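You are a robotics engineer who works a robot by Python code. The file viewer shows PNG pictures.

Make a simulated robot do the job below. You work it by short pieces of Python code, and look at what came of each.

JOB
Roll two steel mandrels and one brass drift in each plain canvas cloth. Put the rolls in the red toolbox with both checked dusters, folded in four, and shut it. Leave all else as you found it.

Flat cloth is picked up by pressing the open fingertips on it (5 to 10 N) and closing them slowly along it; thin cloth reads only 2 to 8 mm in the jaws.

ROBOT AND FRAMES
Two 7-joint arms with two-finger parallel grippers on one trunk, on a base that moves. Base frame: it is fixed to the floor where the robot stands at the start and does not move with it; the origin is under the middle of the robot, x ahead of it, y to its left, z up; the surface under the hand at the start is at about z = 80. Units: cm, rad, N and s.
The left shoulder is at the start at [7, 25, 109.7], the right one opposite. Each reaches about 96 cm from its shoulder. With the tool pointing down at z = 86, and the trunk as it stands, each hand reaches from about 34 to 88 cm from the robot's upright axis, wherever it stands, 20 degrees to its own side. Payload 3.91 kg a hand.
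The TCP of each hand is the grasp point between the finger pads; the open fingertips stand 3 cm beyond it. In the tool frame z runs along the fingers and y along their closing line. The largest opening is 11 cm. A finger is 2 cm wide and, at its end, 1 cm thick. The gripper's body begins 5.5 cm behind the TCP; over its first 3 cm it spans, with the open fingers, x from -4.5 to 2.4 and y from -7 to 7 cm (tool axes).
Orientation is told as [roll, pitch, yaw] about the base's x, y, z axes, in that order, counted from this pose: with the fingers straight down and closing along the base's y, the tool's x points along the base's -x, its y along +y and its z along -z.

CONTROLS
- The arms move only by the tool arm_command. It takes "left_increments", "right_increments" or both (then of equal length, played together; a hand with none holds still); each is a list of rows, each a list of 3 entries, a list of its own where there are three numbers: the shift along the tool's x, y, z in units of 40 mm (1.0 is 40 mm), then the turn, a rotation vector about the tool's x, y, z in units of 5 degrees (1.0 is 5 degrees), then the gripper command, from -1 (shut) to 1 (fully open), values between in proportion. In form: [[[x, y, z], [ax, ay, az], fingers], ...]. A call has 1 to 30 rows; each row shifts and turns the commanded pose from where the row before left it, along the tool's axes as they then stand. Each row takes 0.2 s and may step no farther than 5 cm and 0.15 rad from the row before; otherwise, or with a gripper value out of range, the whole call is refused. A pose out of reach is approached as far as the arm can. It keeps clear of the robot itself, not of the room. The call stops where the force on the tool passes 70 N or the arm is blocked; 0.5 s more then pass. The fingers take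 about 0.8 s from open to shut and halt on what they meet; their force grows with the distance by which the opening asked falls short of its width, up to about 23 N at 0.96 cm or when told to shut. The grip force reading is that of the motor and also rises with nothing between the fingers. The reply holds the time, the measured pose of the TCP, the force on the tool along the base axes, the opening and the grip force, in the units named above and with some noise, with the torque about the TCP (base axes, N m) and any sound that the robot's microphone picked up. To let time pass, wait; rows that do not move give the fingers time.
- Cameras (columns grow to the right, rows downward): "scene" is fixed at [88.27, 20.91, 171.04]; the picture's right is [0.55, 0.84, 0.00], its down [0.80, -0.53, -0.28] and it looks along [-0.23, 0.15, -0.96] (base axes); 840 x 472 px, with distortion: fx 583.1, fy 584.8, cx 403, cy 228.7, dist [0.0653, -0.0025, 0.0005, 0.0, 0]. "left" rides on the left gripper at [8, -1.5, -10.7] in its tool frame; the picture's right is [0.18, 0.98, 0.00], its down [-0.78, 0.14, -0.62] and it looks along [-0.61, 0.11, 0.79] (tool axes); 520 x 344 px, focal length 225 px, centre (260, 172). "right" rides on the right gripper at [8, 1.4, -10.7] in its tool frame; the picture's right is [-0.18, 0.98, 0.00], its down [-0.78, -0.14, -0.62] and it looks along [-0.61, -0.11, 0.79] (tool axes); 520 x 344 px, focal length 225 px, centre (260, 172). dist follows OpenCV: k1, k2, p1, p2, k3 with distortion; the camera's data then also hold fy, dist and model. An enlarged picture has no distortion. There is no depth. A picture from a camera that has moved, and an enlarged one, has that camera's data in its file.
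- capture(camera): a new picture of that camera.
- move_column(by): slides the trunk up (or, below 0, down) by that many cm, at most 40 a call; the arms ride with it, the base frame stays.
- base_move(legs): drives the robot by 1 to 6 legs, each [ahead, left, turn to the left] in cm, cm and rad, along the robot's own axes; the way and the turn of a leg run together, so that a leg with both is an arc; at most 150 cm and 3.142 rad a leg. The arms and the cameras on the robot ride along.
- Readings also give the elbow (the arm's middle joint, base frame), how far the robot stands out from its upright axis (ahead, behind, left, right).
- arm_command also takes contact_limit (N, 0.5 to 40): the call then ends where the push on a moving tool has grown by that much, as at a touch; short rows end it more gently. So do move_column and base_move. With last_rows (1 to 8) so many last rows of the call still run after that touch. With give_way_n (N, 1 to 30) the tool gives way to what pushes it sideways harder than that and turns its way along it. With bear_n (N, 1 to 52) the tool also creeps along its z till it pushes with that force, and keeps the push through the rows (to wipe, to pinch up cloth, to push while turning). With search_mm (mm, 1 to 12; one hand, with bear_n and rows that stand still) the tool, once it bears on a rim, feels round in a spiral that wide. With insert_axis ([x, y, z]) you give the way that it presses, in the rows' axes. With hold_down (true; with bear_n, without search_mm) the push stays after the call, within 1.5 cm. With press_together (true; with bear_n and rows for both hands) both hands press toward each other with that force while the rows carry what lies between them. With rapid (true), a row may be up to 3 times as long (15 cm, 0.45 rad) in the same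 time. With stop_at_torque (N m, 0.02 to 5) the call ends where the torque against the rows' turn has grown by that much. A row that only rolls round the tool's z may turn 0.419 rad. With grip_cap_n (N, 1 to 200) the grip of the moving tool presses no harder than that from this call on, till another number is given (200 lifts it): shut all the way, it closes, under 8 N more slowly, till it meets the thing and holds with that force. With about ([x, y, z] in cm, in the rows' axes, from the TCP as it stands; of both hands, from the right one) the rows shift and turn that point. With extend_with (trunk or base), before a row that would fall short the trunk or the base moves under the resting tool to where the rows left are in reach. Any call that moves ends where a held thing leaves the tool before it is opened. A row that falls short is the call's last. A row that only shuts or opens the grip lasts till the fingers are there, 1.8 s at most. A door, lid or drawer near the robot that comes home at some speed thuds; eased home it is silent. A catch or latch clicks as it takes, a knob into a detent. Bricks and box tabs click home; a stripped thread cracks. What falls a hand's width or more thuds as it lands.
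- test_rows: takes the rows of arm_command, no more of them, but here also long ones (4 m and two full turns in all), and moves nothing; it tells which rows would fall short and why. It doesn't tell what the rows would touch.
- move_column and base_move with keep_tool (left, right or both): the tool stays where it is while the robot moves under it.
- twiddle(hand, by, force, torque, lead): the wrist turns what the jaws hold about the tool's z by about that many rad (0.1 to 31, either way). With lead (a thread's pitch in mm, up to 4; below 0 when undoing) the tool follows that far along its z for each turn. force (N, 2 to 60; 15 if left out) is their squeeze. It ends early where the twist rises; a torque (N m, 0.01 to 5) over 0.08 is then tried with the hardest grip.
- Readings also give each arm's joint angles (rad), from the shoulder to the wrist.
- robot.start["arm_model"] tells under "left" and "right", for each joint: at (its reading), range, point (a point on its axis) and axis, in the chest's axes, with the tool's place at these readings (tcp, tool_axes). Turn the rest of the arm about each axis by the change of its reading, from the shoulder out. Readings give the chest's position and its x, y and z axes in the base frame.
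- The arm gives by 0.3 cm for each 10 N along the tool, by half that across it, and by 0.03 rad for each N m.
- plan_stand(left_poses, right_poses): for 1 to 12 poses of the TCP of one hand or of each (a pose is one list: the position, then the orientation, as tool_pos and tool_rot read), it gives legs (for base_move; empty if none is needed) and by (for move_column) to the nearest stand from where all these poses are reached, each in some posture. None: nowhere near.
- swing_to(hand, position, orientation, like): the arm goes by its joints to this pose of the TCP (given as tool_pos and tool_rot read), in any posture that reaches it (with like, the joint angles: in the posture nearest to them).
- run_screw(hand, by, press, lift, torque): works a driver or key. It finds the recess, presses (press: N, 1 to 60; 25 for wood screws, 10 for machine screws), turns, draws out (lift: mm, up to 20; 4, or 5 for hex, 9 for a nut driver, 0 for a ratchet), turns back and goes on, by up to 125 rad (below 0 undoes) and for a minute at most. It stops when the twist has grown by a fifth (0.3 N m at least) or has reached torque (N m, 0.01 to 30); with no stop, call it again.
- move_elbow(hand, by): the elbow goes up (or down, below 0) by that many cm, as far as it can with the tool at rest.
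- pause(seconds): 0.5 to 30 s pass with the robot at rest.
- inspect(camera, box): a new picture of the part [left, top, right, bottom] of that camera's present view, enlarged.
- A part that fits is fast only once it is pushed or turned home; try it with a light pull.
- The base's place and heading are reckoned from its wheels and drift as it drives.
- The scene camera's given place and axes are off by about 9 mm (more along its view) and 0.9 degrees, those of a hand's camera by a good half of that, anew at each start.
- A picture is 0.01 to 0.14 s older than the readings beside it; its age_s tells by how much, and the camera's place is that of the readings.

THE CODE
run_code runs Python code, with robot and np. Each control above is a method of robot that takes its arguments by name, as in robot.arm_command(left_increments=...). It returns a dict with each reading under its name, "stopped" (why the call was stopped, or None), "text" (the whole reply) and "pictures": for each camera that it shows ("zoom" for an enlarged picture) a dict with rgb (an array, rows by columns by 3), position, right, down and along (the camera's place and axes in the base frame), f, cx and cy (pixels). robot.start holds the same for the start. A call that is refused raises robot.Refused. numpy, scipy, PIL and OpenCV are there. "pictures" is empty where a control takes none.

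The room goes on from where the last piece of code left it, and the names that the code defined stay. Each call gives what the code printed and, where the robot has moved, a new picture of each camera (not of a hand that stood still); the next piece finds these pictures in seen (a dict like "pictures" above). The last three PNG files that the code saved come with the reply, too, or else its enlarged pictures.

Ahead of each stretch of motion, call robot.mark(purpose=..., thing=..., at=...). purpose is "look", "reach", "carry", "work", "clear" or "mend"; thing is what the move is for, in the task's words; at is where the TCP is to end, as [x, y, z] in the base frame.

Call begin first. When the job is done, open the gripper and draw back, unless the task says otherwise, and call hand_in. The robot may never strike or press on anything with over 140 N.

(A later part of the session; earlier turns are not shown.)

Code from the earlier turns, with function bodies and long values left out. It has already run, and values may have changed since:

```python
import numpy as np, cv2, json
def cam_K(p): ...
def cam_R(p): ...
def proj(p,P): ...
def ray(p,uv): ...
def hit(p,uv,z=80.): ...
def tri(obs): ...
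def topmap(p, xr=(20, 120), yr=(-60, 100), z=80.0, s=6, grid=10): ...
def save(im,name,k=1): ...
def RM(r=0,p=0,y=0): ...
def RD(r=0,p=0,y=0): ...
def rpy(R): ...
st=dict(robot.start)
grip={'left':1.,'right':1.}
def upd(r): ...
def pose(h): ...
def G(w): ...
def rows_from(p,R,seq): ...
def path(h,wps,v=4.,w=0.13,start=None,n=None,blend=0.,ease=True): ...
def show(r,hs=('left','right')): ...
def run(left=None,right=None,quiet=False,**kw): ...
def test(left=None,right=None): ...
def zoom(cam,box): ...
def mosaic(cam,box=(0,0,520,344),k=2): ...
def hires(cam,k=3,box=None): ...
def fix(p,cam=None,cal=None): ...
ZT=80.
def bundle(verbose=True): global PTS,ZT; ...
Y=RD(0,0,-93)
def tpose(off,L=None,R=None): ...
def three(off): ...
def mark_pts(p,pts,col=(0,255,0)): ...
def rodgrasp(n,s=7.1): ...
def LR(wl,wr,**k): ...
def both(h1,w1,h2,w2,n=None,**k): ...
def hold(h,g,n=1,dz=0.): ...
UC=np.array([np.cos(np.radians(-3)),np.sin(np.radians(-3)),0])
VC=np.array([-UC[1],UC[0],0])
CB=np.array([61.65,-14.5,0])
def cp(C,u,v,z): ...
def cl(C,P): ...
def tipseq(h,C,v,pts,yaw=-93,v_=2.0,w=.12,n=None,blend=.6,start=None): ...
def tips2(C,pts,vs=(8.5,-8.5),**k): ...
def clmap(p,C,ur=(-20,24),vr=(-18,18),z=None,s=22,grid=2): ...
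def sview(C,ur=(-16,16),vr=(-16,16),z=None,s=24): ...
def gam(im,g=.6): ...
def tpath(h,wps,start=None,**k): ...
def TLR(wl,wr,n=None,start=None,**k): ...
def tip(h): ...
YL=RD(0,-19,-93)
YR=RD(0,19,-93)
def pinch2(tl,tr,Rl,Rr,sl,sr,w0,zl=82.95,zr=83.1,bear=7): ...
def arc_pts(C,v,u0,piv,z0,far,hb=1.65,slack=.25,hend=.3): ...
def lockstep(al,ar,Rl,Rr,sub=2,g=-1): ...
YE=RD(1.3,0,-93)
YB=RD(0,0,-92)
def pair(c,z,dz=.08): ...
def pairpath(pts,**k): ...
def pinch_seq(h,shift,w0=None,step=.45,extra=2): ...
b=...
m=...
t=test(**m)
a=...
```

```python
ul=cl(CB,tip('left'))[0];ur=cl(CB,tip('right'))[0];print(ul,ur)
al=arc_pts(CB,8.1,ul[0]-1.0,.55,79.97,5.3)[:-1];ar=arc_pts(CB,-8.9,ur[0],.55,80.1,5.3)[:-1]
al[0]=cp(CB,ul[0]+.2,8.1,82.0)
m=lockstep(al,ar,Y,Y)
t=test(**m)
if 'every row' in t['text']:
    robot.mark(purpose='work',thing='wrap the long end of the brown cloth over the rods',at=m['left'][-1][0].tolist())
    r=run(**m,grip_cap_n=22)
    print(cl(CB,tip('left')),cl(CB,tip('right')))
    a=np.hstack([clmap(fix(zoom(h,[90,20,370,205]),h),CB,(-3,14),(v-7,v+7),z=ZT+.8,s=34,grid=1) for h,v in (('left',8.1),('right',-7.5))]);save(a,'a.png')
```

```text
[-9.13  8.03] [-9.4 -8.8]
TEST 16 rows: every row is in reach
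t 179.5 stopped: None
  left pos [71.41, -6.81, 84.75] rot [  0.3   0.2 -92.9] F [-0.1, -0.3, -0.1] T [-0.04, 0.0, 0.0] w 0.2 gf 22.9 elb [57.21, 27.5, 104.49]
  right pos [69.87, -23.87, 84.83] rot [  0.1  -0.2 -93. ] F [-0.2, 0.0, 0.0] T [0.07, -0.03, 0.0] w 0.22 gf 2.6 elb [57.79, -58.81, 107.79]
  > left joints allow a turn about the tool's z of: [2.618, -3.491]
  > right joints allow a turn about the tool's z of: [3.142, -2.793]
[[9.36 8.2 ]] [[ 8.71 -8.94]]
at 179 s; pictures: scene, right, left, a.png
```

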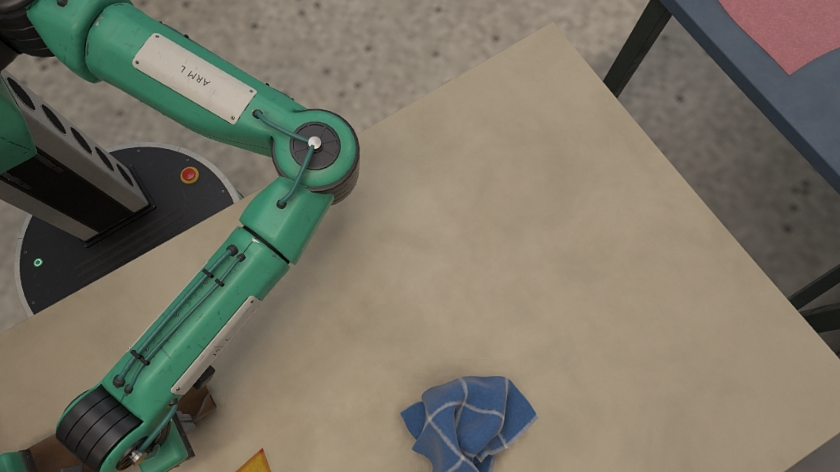

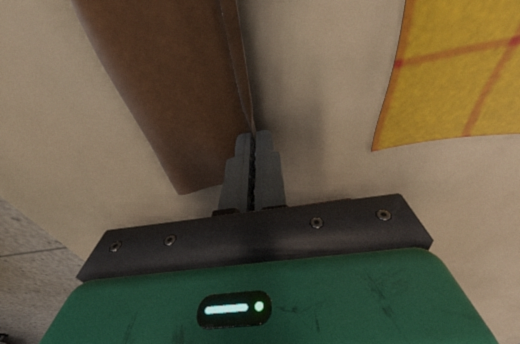

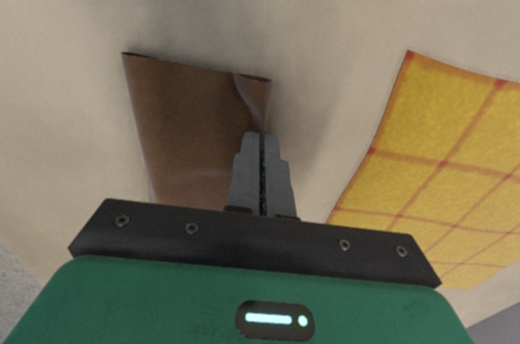

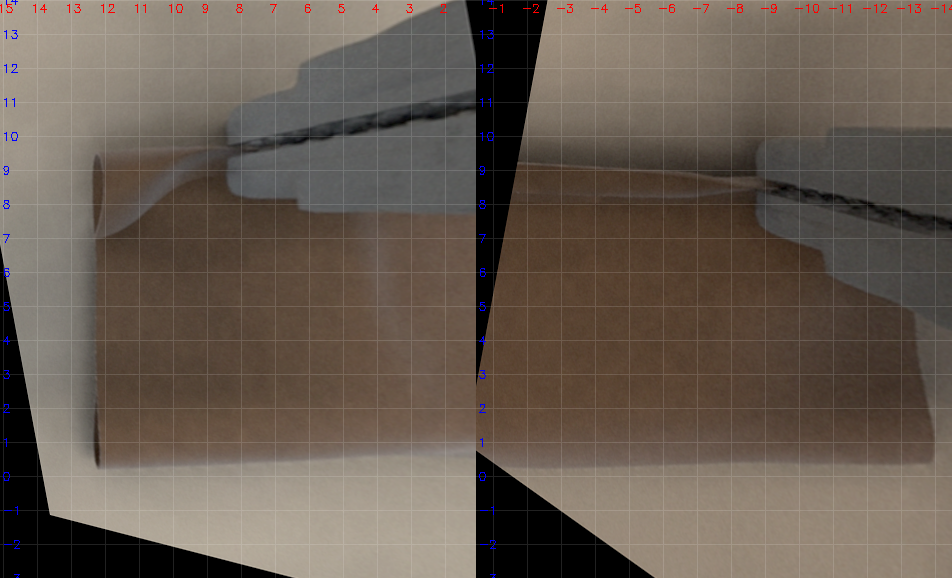

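```python
m=TLR([(cp(CB,10.4,8.1,81.2),Y,-1),(cp(CB,10.9,8.1,80.3),Y,-1)],[(cp(CB,9.8,-8.9,81.3),Y,-1),(cp(CB,10.3,-8.9,80.45),Y,-1)],n=4,blend=.3)
r=run(**m,grip_cap_n=200)
a=np.hstack([clmap(fix(zoom(h,[90,20,370,205]),h),CB,(-3,14),(v-7,v+7),z=ZT+.8,s=30,grid=1) for h,v in (('left',8.1),('right',-7.5))]);save(a,'a.png')
```

```text
t 180.5 stopped: None
  left pos [72.95, -6.99, 83.37] rot [ -0.1  -0.2 -92.9] F [-0.2, -0.5, 0.1] T [0.01, 0.01, -0.01] w 0.2 gf 23.3 elb [57.51, 26.89, 104.22]
  right pos [71.44, -23.95, 83.5] rot [  0.1  -0.2 -93. ] F [0.1, 0.2, 1.7] T [0.09, 0.01, 0.01] w 0.29 gf 4.3 elb [57.99, -58.3, 107.0]
  > left joints allow a turn about the tool's z of: [2.443, -3.491]
  > right joints allow a turn about the tool's z of: [3.316, -2.618]
at 181 s; pictures: scene, right, left, a.png
```

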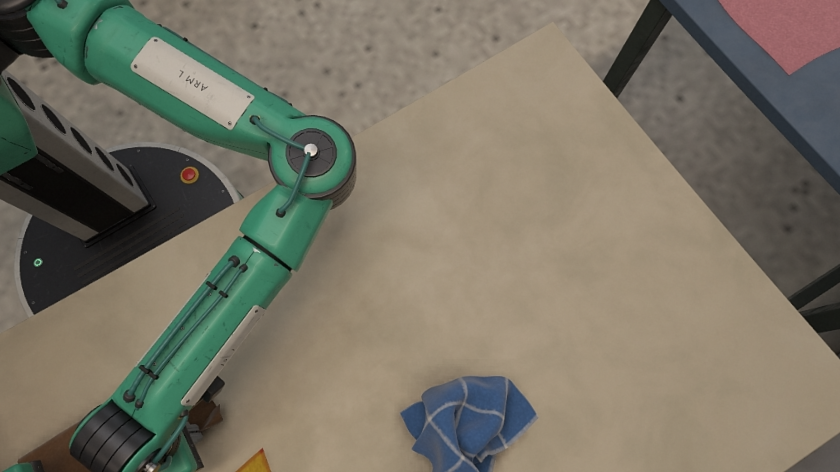

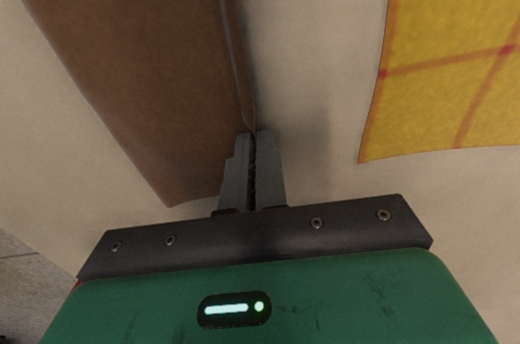

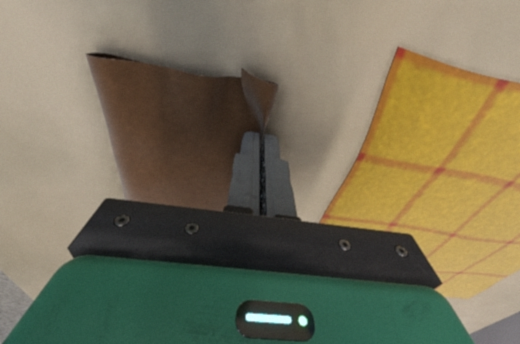

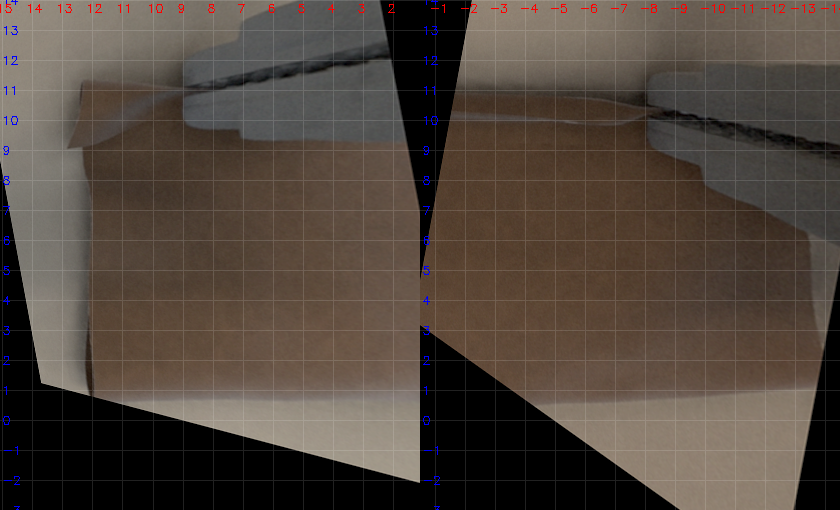

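```python
ul=cl(CB,tip('left'))[0][0];ur=cl(CB,tip('right'))[0][0]
a=dict(left=[(cp(CB,ul+.2,8.1,83.25),Y,G(.9)),(cp(CB,ul+.5,8.1,83.2),Y,G(1.4))],right=[(cp(CB,ur+.2,-8.9,83.4),Y,G(.9)),(cp(CB,ur+.5,-8.9,83.35),Y,G(1.4))])
b=TLR([(cp(CB,15.6,8.1,80.2),Y,None)],[(cp(CB,15.4,-8.9,80.35),Y,None)],v=1.,start={h:a[h][-1] for h in a})
m={h:a[h]+b[h] for h in a}
robot.mark(purpose='work',thing='smooth out the loose end of the brown cloth',at=m['left'][-1][0].tolist())
r=run(**m,quiet=True)
pl,_=pose('left');pr,_=pose('right')
m=LR([(pl+[0,0,3],Y,G(2.5)),(cp(CB,7,9.8,87.3),YE,G(8.)),(cp(CB,3.8,10.1,85.4),YE,None)],[(pr+[0,0,3],Y,G(2.5)),(cp(CB,7,-10.5,87.4),YE,G(8.)),(cp(CB,3.8,-11,85.5),YE,None)],v=2.3,blend=.6)
t=test(**m)
if 'every row' in t['text']:
    robot.mark(purpose='reach',thing='empty ends of the brown roll',at=cp(CB,3.8,10.1,83).tolist())
    r=run(**m)
    a=np.hstack([clmap(fix(zoom(h,[120,20,440,232]),h),CB,(-3,17),(v-7,v+7),z=ZT+.4,s=30,grid=1) for h,v in (('left',8.1),('right',-8.5))])
    im,_=sview(CB,(-3,17),vr=(-10,14),z=ZT+.5,s=30);save(np.hstack([a,im]),'a.png')
```

```text
TEST 8 rows: every row is in reach
t 184.6 stopped: None
  left pos [65.99, -4.53, 85.34] rot [  1.3   0.1 -93.3] F [0.1, 0.0, -0.1] T [0.0, 0.01, 0.0] w 8.03 gf 0.1 elb [55.1, 31.09, 104.9]
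  right pos [64.83, -25.64, 85.46] rot [  1.3   0.2 -93. ] F [0.1, -0.7, -0.1] T [0.09, 0.01, 0.02] w 8.05 gf 0.1 elb [56.21, -61.8, 108.1]
  > left joints allow a turn about the tool's z of: [2.618, -3.316]
  > right joints allow a turn about the tool's z of: [3.142, -2.793]
at 185 s; pictures: scene, right, left, a.png
```

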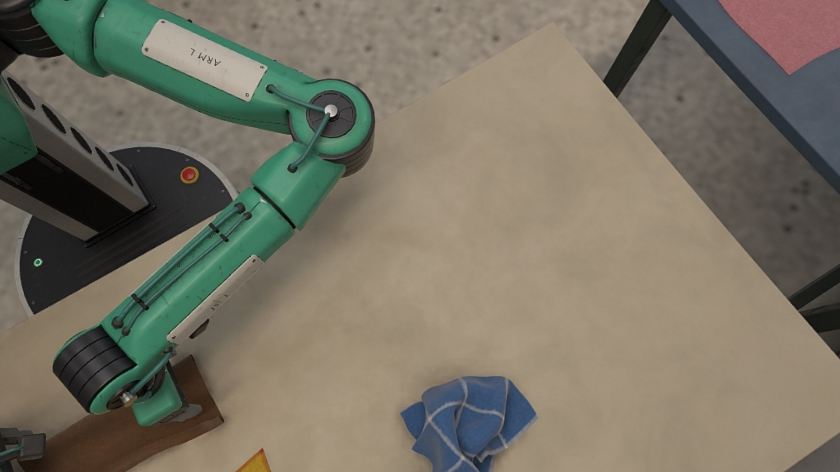

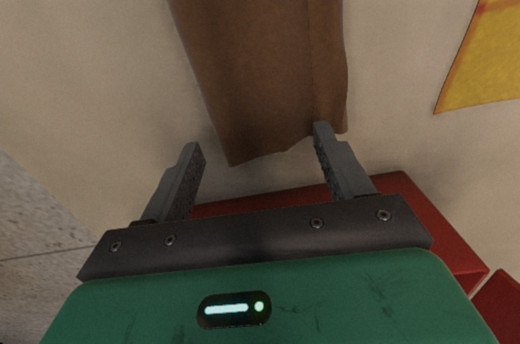

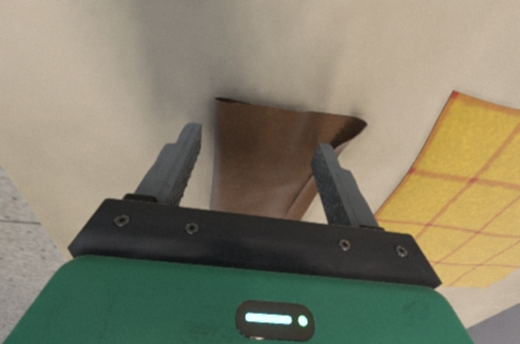

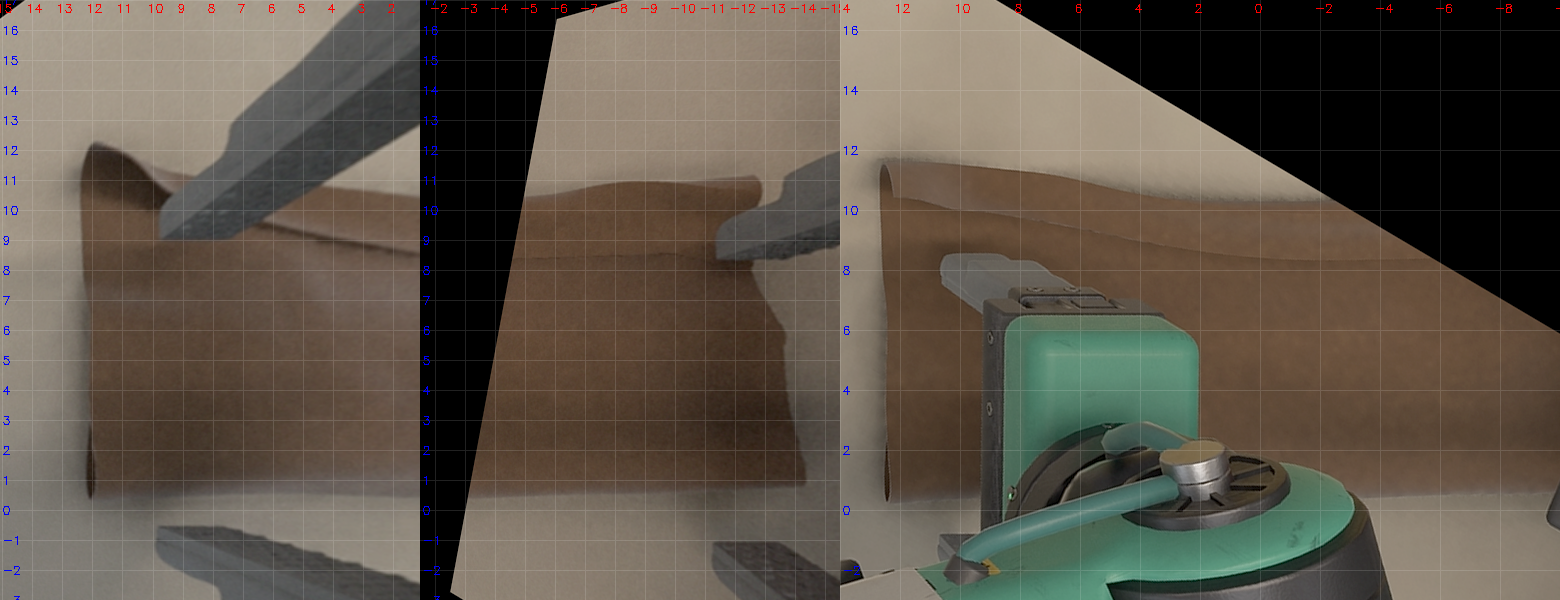

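```python
r=run(**LR([(cp(CB,3.55,10.05,83.05),YE,G(7.5))],[(cp(CB,3.55,-10.9,83.2),YE,G(7.5))],n=4),quiet=True)
robot.mark(purpose='work',thing='pinch the ends of the brown roll',at=cp(CB,3.55,9.2,83).tolist())
def gather(h,shift,w0,n=6):
    p,R=pose(h);return [(p+np.array(shift)*i/n,R,G(w0*(1-i/n))) for i in range(1,n+1)]+[(p+np.array(shift),R,-1)]*3
r=run(left=hold('left',G(7.5),2)+gather('left',-.85*VC,7.5),right=hold('right',G(7.5),2)+gather('right',.85*VC,7.5),bear_n=4)
save(gam(np.hstack([zoom('left',[170,60,350,180])['rgb'],zoom('right',[150,20,390,180])['rgb']])),'a.png',1.3)
```

```text
t 188.8 stopped: None
  left pos [65.73, -5.56, 82.95] rot [  1.4  -0.1 -93. ] F [0.2, -0.1, 2.4] T [-0.04, 0.01, 0.0] w 0.61 gf 12.3 elb [55.38, 30.3, 103.39]
  right pos [64.65, -24.77, 83.1] rot [  1.8  -0.2 -93.2] F [0.4, 0.0, 2.4] T [0.06, -0.04, 0.0] w 0.45 gf 23.1 elb [56.59, -60.82, 106.8]
  > left joints allow a turn about the tool's z of: [2.618, -3.316]
  > right joints allow a turn about the tool's z of: [3.142, -2.793]
at 189 s; pictures: scene, right, left, a.png
```

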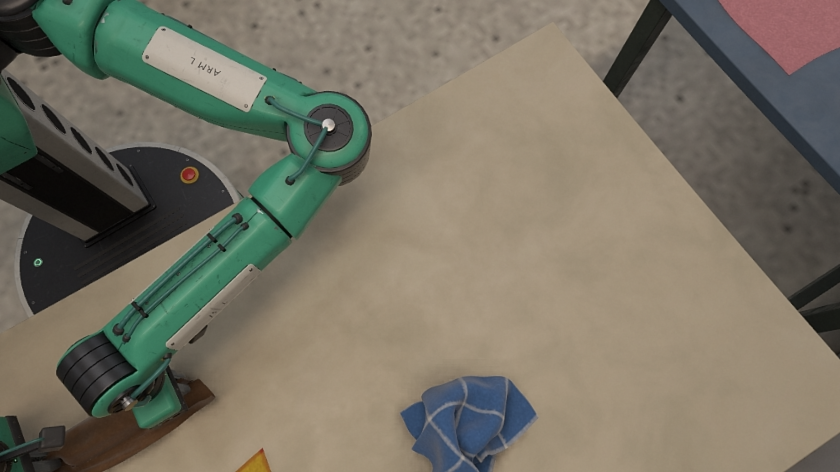

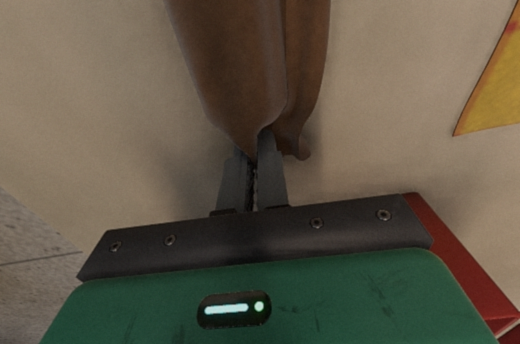

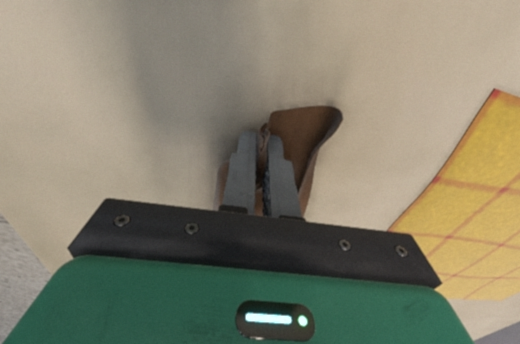

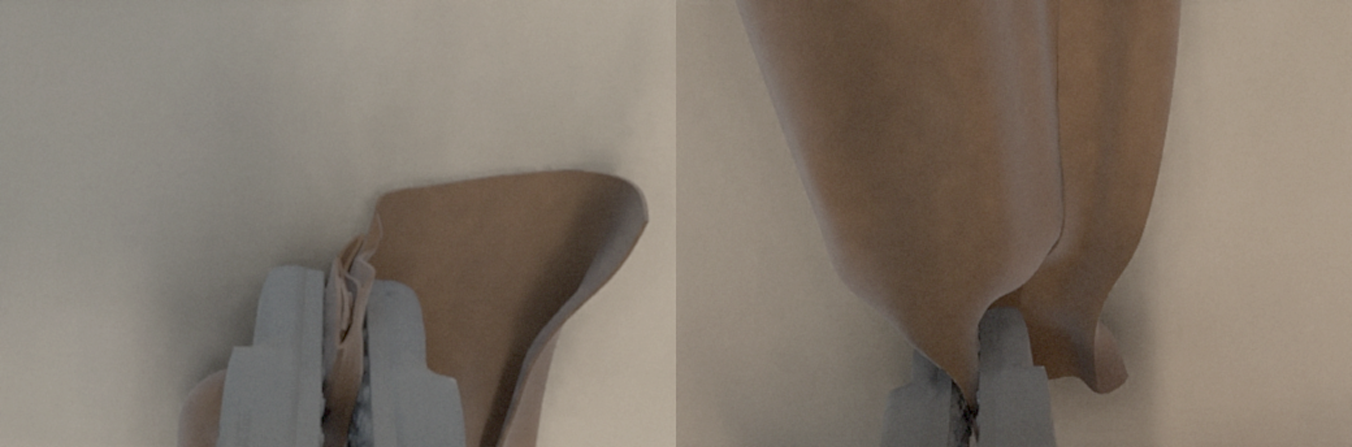

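```python
def firm(hs):
    m={h:hold(h,G(.34),1)+hold(h,-1,1) for h in hs}
    return run(**m)
r=firm(['left'])
pl,_=pose('left');pr,_=pose('right')
if st['left_finger_force']>11:
    robot.mark(purpose='carry',thing='brown roll to the red toolbox',at=[62.5,-39.5,84])
    r=run(**LR([(pl+[0,0,2.8]-.2*VC,Y,-1)],[(pr+[0,0,2.7]+.2*VC,Y,-1)],n=5))
    save(gam(np.hstack([zoom('left',[170,60,350,180])['rgb'],zoom('right',[130,0,410,185])['rgb']])),'a.png',1.2)
```

```text
t 194.2 stopped: None
  left pos [65.73, -5.55, 82.95] rot [  1.4  -0.2 -93. ] F [0.1, -0.5, 2.5] T [-0.01, -0.01, 0.0] w 0.61 gf 12.3 elb [55.38, 30.3, 103.39]
  > left joints allow a turn about the tool's z of: [2.618, -3.316]
t 195.6 stopped: None
  left pos [65.74, -5.76, 85.64] rot [  0.2  -0.1 -92.9] F [0.2, -0.4, -3.2] T [0.0, 0.02, -0.01] w 0.41 gf 22.1 elb [55.71, 30.08, 104.58]
  right pos [64.73, -24.56, 85.66] rot [ -0.2   0.  -92.8] F [-0.2, 0.1, -2.9] T [-0.01, -0.03, 0.0] w 0.43 gf 22.9 elb [56.69, -60.69, 107.9]
  > left joints allow a turn about the tool's z of: [2.618, -3.316]
  > right joints allow a turn about the tool's z of: [3.142, -2.793]
at 196 s; pictures: scene, right, left, a.png
```

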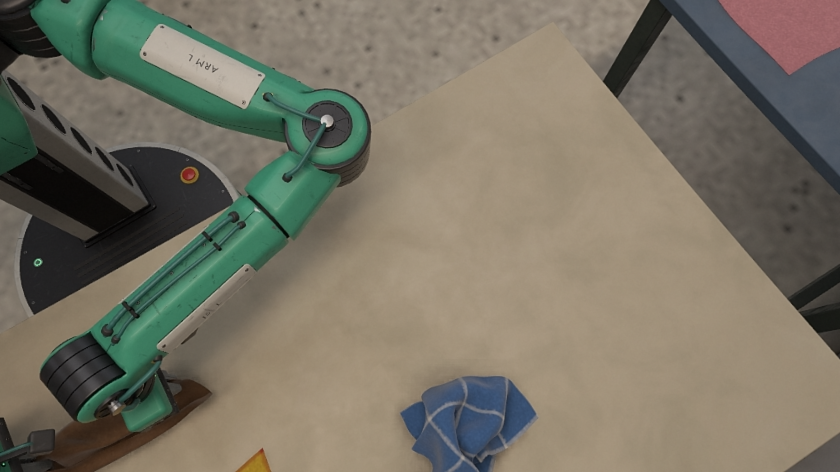

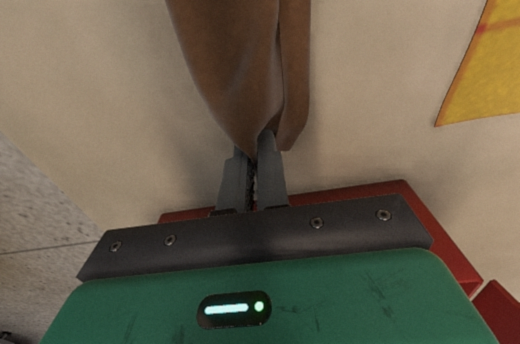

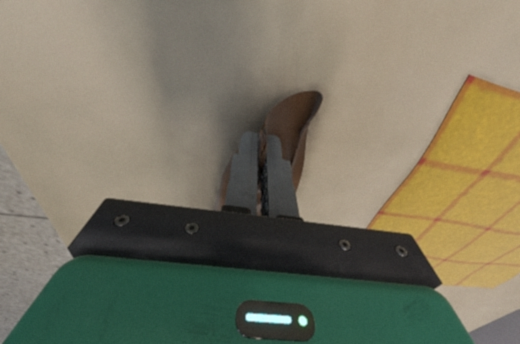

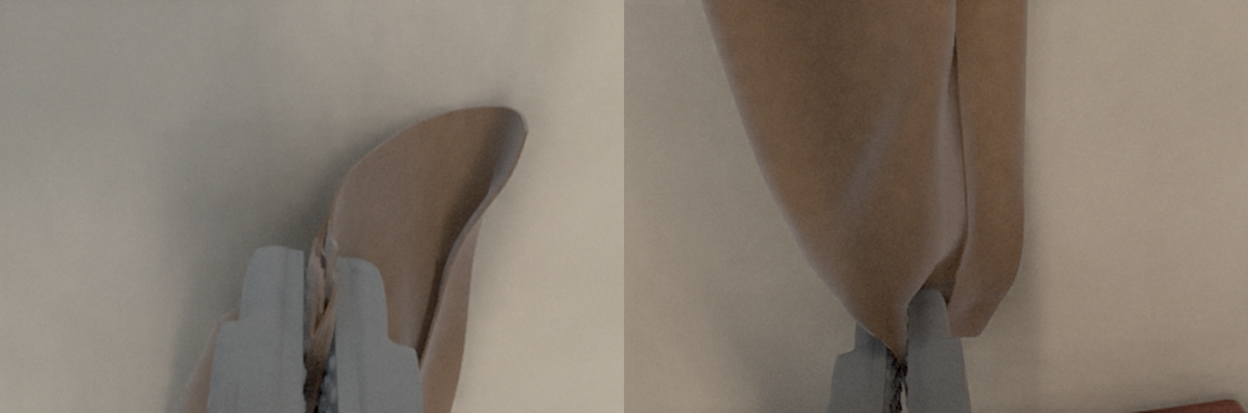

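```python
pl,_=pose('left');pr,_=pose('right')
half=np.linalg.norm((pl-pr)[:2])/2;c0=(pl+pr)/2;print(half,c0)
m=pairpath([(c0[0]-1,c0[1],95),(62.5,-22,101),(57.5,-46,101),(56.8,-48.6,97)],v=2.8,blend=1)
t=test(**m)
if 'every row' in t['text']:
    r=run(**m)
    save(gam(np.hstack([zoom('left',[170,40,370,172])['rgb'],zoom('right',[130,0,410,185])['rgb']])),'a.png',1.3)
```

```text
9.413555385719041 [ 65.235 -15.16   85.65 ]
TEST 19 rows: every row is in reach
t 200.7 stopped: None
  left pos [57.11, -39.21, 97.03] rot [ -0.2   0.2 -91.9] F [0.2, -0.5, -2.9] T [0.02, 0.0, -0.01] w 0.41 gf 23.6 elb [60.3, -2.2, 112.89]
  right pos [56.38, -58.04, 97.11] rot [  0.    0.  -92.4] F [-0.4, 0.1, -2.7] T [0.0, -0.07, 0.01] w 0.43 gf 23.2 elb [27.52, -80.6, 110.32]
  > left joints allow a turn about the tool's z of: [2.967, -2.967]
  > right joints allow a turn about the tool's z of: [3.665, -2.094]
at 201 s; pictures: scene, right, left, a.png
```

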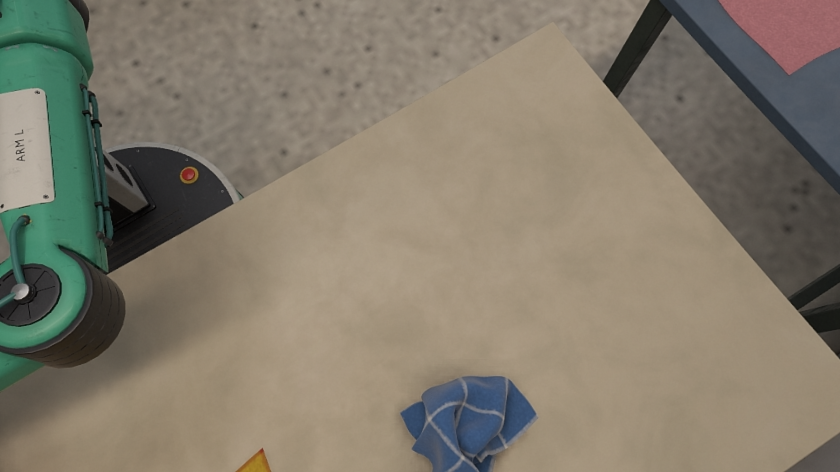

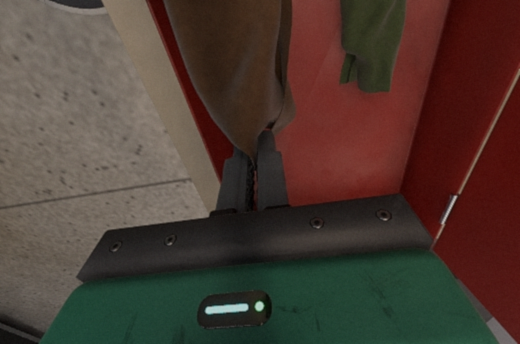

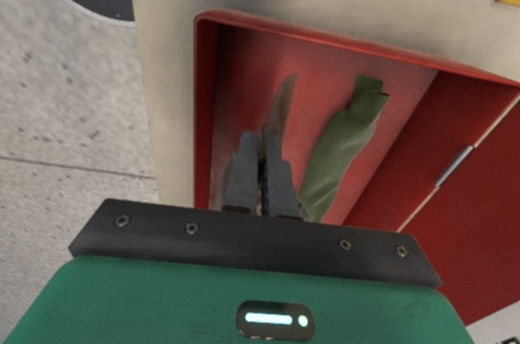

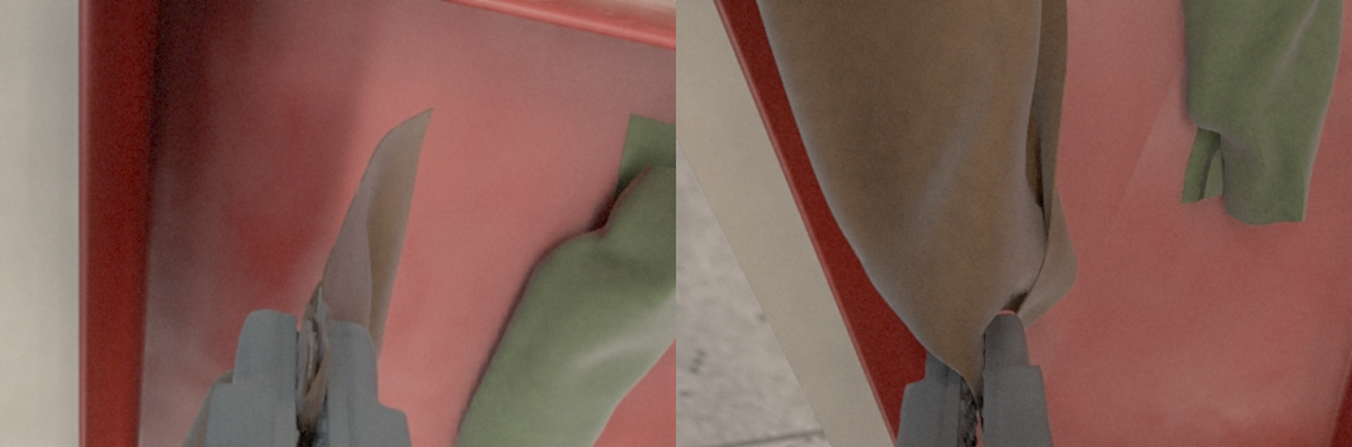

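```python
m=pairpath([(55.6,-48.6,92.5),(55.6,-48.6,89.8),(58.3,-48.7,86.9),(61.5,-48.8,84.9),(63.3,-48.9,84.4)],v=1.6,blend=.5)
t=test(**m)
if 'every row' in t['text']:
    r=run(**m)
    save(gam(np.hstack([zoom('left',[170,60,350,180])['rgb'],zoom('right',[130,0,410,185])['rgb']])),'a.png',1.2)
```

```text
TEST 12 rows: every row is in reach
t 203.6 stopped: None
  left pos [63.56, -39.5, 84.53] rot [  0.   -0.1 -92. ] F [-2.0, -0.3, 0.3] T [-0.03, 0.04, -0.03] w 0.41 gf 22.9 elb [60.3, -2.3, 106.41]
  right pos [62.89, -58.22, 84.5] rot [ -0.1   0.1 -91.9] F [-1.5, 0.2, -0.5] T [0.01, 0.0, 0.01] w 0.43 gf 22.9 elb [32.8, -79.5, 108.4]
  > left joints allow a turn about the tool's z of: [2.793, -3.142]
  > right joints allow a turn about the tool's z of: [3.84, -2.094]
at 204 s; pictures: scene, right, left, a.png
```

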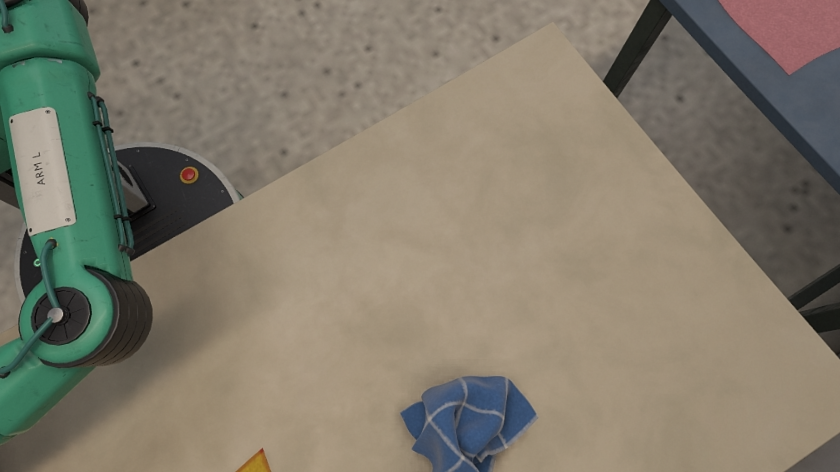

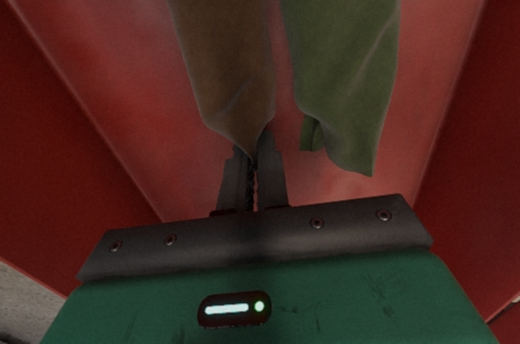

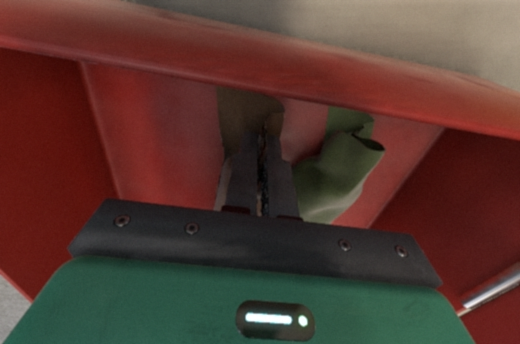

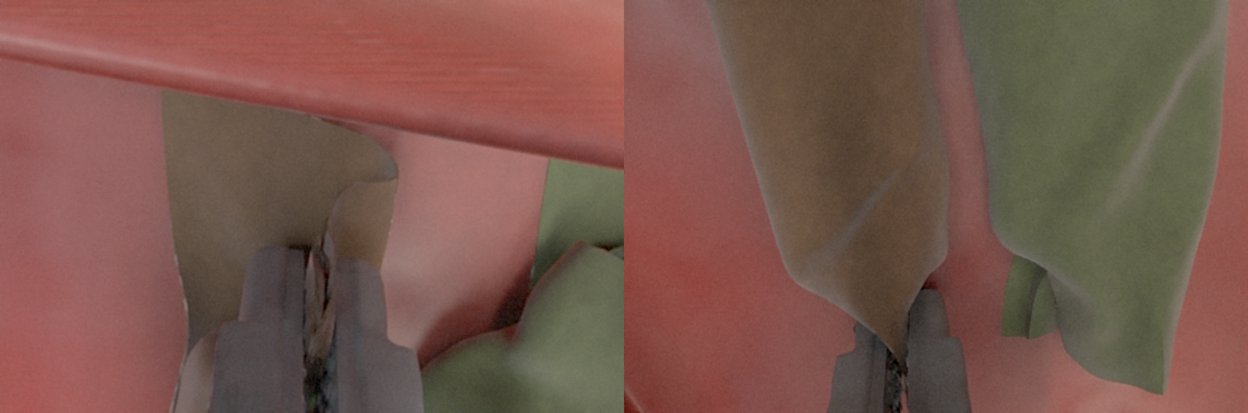

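```python
pl,_=pose('left');pr,_=pose('right')
robot.mark(purpose='clear',thing='brown roll in the toolbox',at=[63,-36,98])
d=np.array([-.8,0,-.5])
a=dict(left=[(pl+d*.6,YB,-1),(pl+d,YB,G(1.5)),(pl+d+[0,0,.15],YB,G(2.8)),(pl+d+[0,0,.4],YB,G(3.2))],right=[(pr+d*.6,YB,-1),(pr+d,YB,G(1.5)),(pr+d+[0,0,.15],YB,G(2.8)),(pr+d+[0,0,.4],YB,G(3.2))])
b=dict(left=path('left',[(pl+d+[0,0,6],YB,None),(pl+d+[.5,3,14],YB,None)],start=a['left'][-1],n=7),right=path('right',[(pr+d+[0,0,6],YB,None),(pr+d+[.5,3,14],YB,None)],start=a['right'][-1],n=7))
r=run(**{h:a[h]+b[h] for h in a})
GL=fix(hires('left',3,(170,40,400,230)));GR=fix(hires('right',3,(170,0,400,150)))
a=topmap(GL,(56,76),(-66,-32),z=81.2,s=22,grid=2);b=topmap(GR,(56,76),(-66,-32),z=81.2,s=22,grid=2)
save(gam(np.vstack([a,b])),'a.png')
```

```text
t 206.4 stopped: None
  left pos [63.37, -36.5, 97.89] rot [  0.    0.1 -91.9] F [0.3, 0.0, -0.2] T [0.0, 0.03, 0.0] w 3.19 gf 0.0 elb [60.99, 0.6, 113.29]
  right pos [62.57, -55.21, 97.92] rot [ -0.1   0.1 -91.9] F [0.0, -0.2, -0.1] T [0.02, 0.0, 0.01] w 3.2 gf 0.1 elb [34.61, -79.0, 111.31]
  > left joints allow a turn about the tool's z of: [2.967, -2.967]
  > right joints allow a turn about the tool's z of: [3.665, -2.094]
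at 206 s; pictures: scene, right, left, a.png
```

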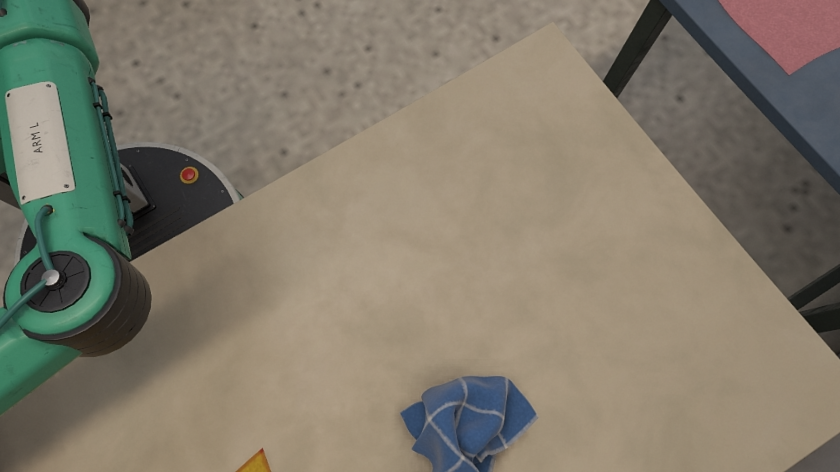

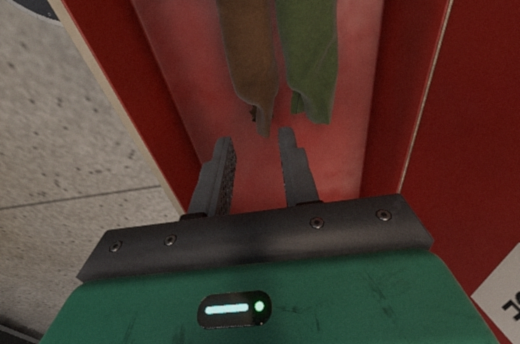

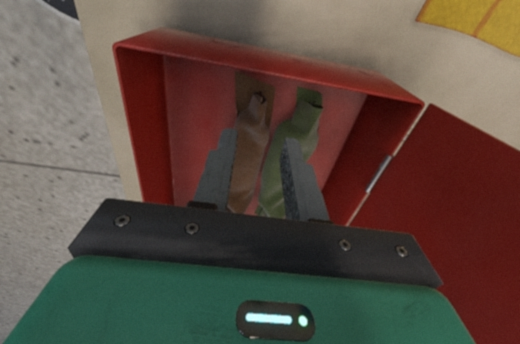

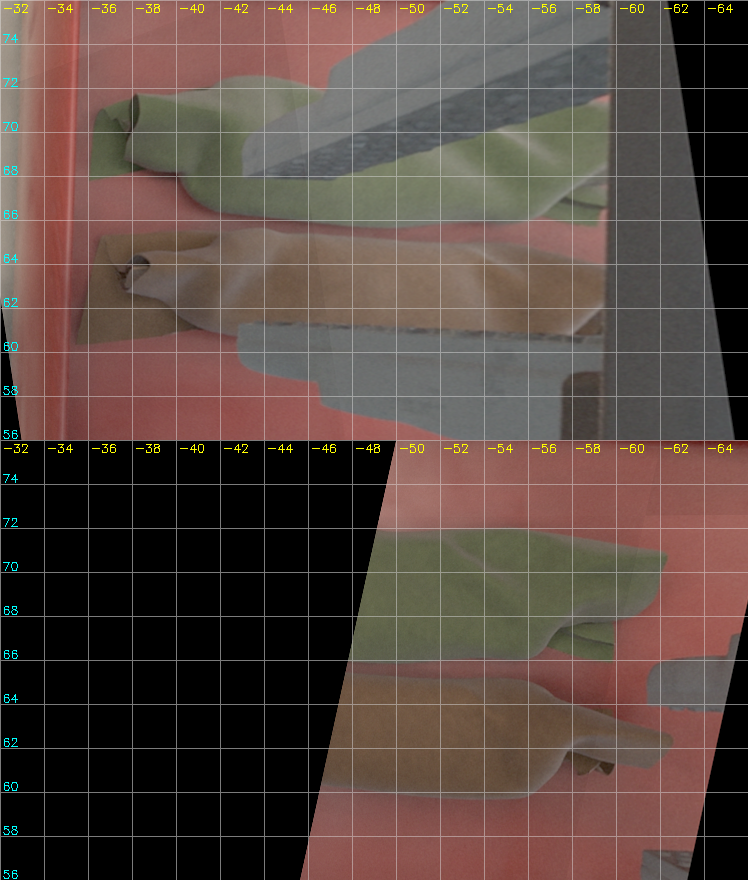

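```python
Y0=RD(0,0,-2.5)
g=np.array([82.6,-14.2,0])
sq=path('left',[([70,-22,98],RD(0,0,-60),G(3.4)),(g+[-2,0,92],Y0,None),(g+[0,0,87],Y0,None)],blend=1)
t=test(left=sq)
if 'every row' in t['text']:
    robot.mark(purpose='reach',thing='yellow checked duster',at=(g+[0,0,83]).tolist())
    r=run(left=sq)
    Lz=fix(hires('left',2,(0,0,520,230)))
    save(topmap(Lz,(72,100),(-33,5),z=ZT+.15,s=28,grid=2),'a.png')
```

```text
TEST 15 rows: every row is in reach
t 209.9 stopped: None
  left pos [82.68, -14.26, 87.02] rot [-0.1 -0.1 -3. ] F [-0.2, 0.7, -0.4] T [-0.09, -0.03, -0.01] w 3.19 gf 0.0 elb [61.3, 16.5, 107.49]
  > left joints allow a turn about the tool's z of: [3.84, -2.094]
at 210 s; pictures: scene, left, a.png
```

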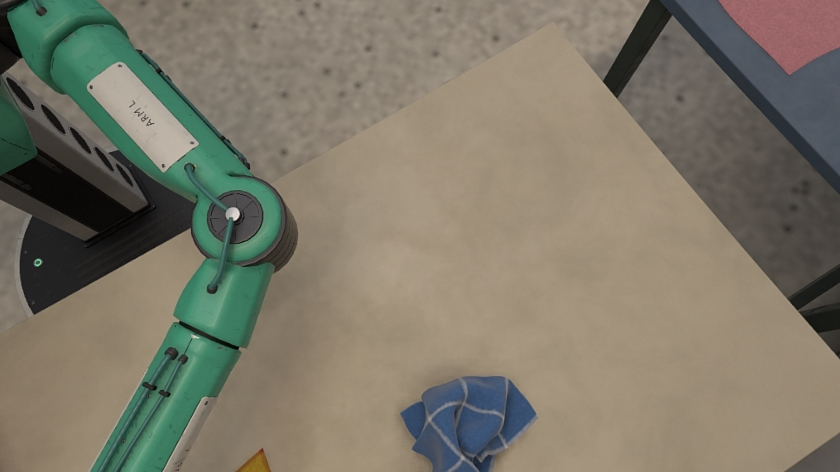

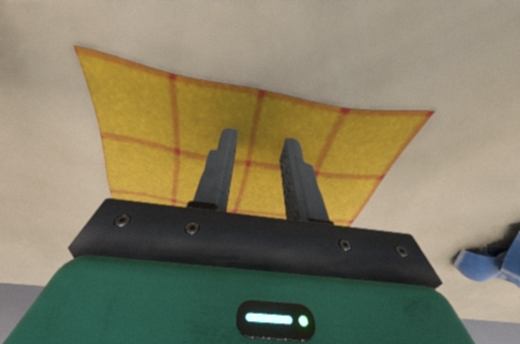

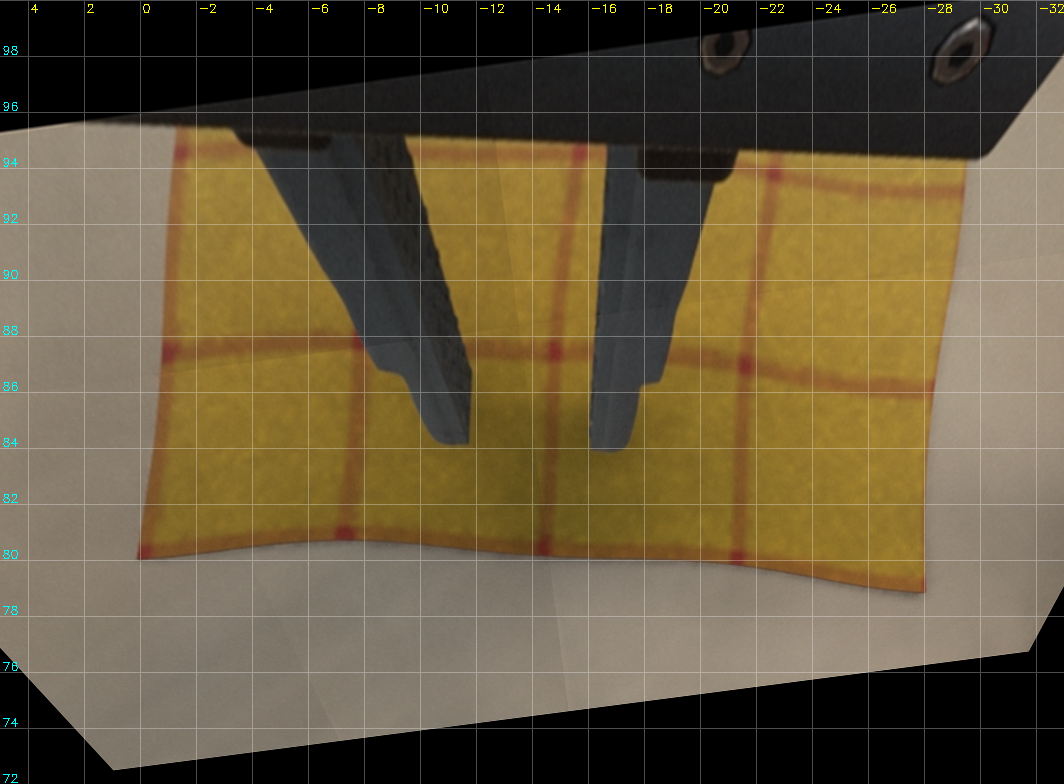

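```python
g=np.array([83.3,-14.2,0])
r=run(left=path('left',[(g+[0,0,83.1],Y0,G(3.6))],n=4),quiet=True)
robot.mark(purpose='work',thing='pinch the middle crease of the yellow duster',at=(g+[-1,0,82.9]).tolist())
def close_seq(h,shift,ws):
    p,R=pose(h);n=len(ws)
    return [(p+np.array(shift)*(i+1)/n,R,G(w)) for i,w in enumerate(ws)]
r=run(left=hold('left',G(3.6),3)+close_seq('left',[-1.1,0,0],(3.0,2.4,1.8,1.2,0,0,0)),bear_n=8)
Lz=fix(hires('left',2,(0,0,520,230)))
save(topmap(Lz,(72,96),(-33,5),z=ZT+.15,s=26,grid=2),'a.png')
```

```text
t 213.4 stopped: None
  left pos [82.22, -14.23, 82.91] rot [-0.1 -0.2 -2.1] F [2.3, 0.4, 8.7] T [-0.04, 0.01, -0.01] w 0.29 gf 2.4 elb [61.1, 16.49, 105.4]
  > left joints allow a turn about the tool's z of: [3.84, -1.92]
at 213 s; pictures: scene, left, a.png
```

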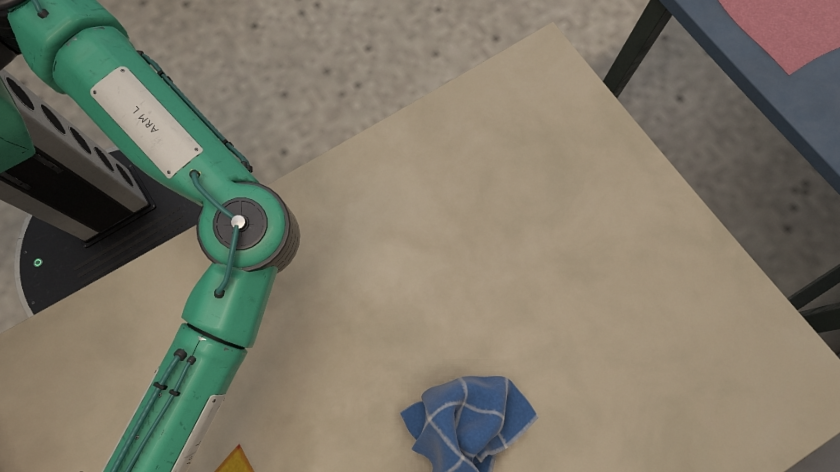

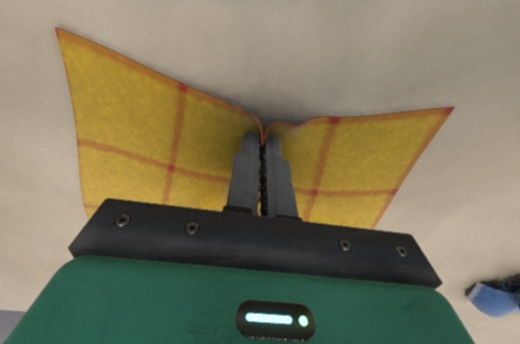

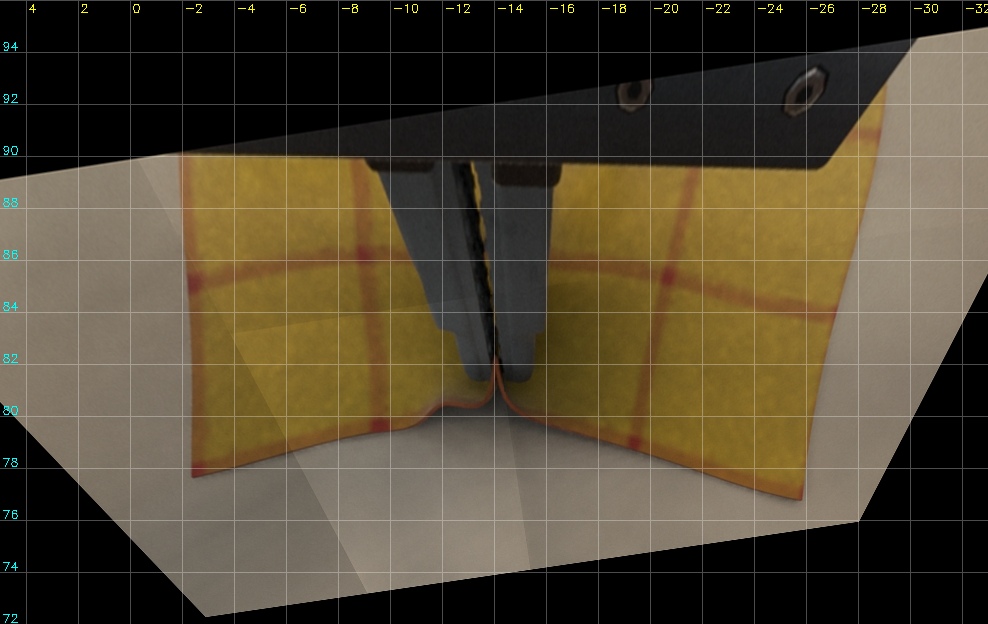

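```python
pl,_=pose('left')
l=path('left',[(pl+[-2,.3,.5],Y0,-1),([68,-8.6,83.5],Y0,None),([52.3,-8,83.5],Y0,None)],v=2.6,blend=1)
l[0]=(l[0][0],l[0][1],G(.33))
n=len(l)+4
rr=path('right',[([64,-48,98],RD(0,0,-75),G(3.6)),([70,-25,97],RD(0,0,-25),None),([73.5,-11,92],Y0,None),([73.8,-9,88],Y0,None)],n=n-3,blend=.8)
rr=[pose('right')+(grip['right'],)]*3+rr
print([round(float(np.linalg.norm((a[0]-b[0])[:2])),0) for a,b in zip(l+[l[-1]]*4,rr)])
t=test(left=l,right=rr)
if 'every row' in t['text']:
    robot.mark(purpose='carry',thing='yellow duster to the free part of the table',at=[52.3,-8,83.5])
    r=run(left=l,right=rr)
    Rz=fix(hires('right',2,(0,0,520,230)))
    save(np.hstack([topmap(Rz,(46,86),(-27,11),z=ZT+.15,s=18,grid=2),topmap(fix(hires('scene',2,(0,236,420,472))),(46,86),(-27,11),z=ZT+.15,s=18,grid=2)]),'a.png')
```

```text
[45.0, 45.0, 45.0, 44.0, 41.0, 38.0, 34.0, 31.0, 28.0, 25.0, 24.0, 23.0, 23.0, 22.0, 21.0, 21.0, 22.0]
TEST 17 rows: every row is in reach
t 218.0 stopped: None
  left pos [52.3, -7.98, 83.15] rot [ 0.2  0.3 -2.5] F [-0.1, 0.6, -0.2] T [-0.07, -0.04, -0.01] w 0.22 gf 22.6 elb [56.61, 28.59, 104.42]
  right pos [73.8, -8.98, 87.76] rot [-0.3 -0.2 -2.6] F [2.1, -0.1, 0.1] T [-0.03, 0.29, -0.06] w 3.49 gf 0.0 elb [61.8, -44.19, 108.22]
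  > left joints allow a turn about the tool's z of: [4.712, -1.396]
  > right joints allow a turn about the tool's z of: [4.712, -1.047]
at 218 s; pictures: scene, right, left, a.png
```

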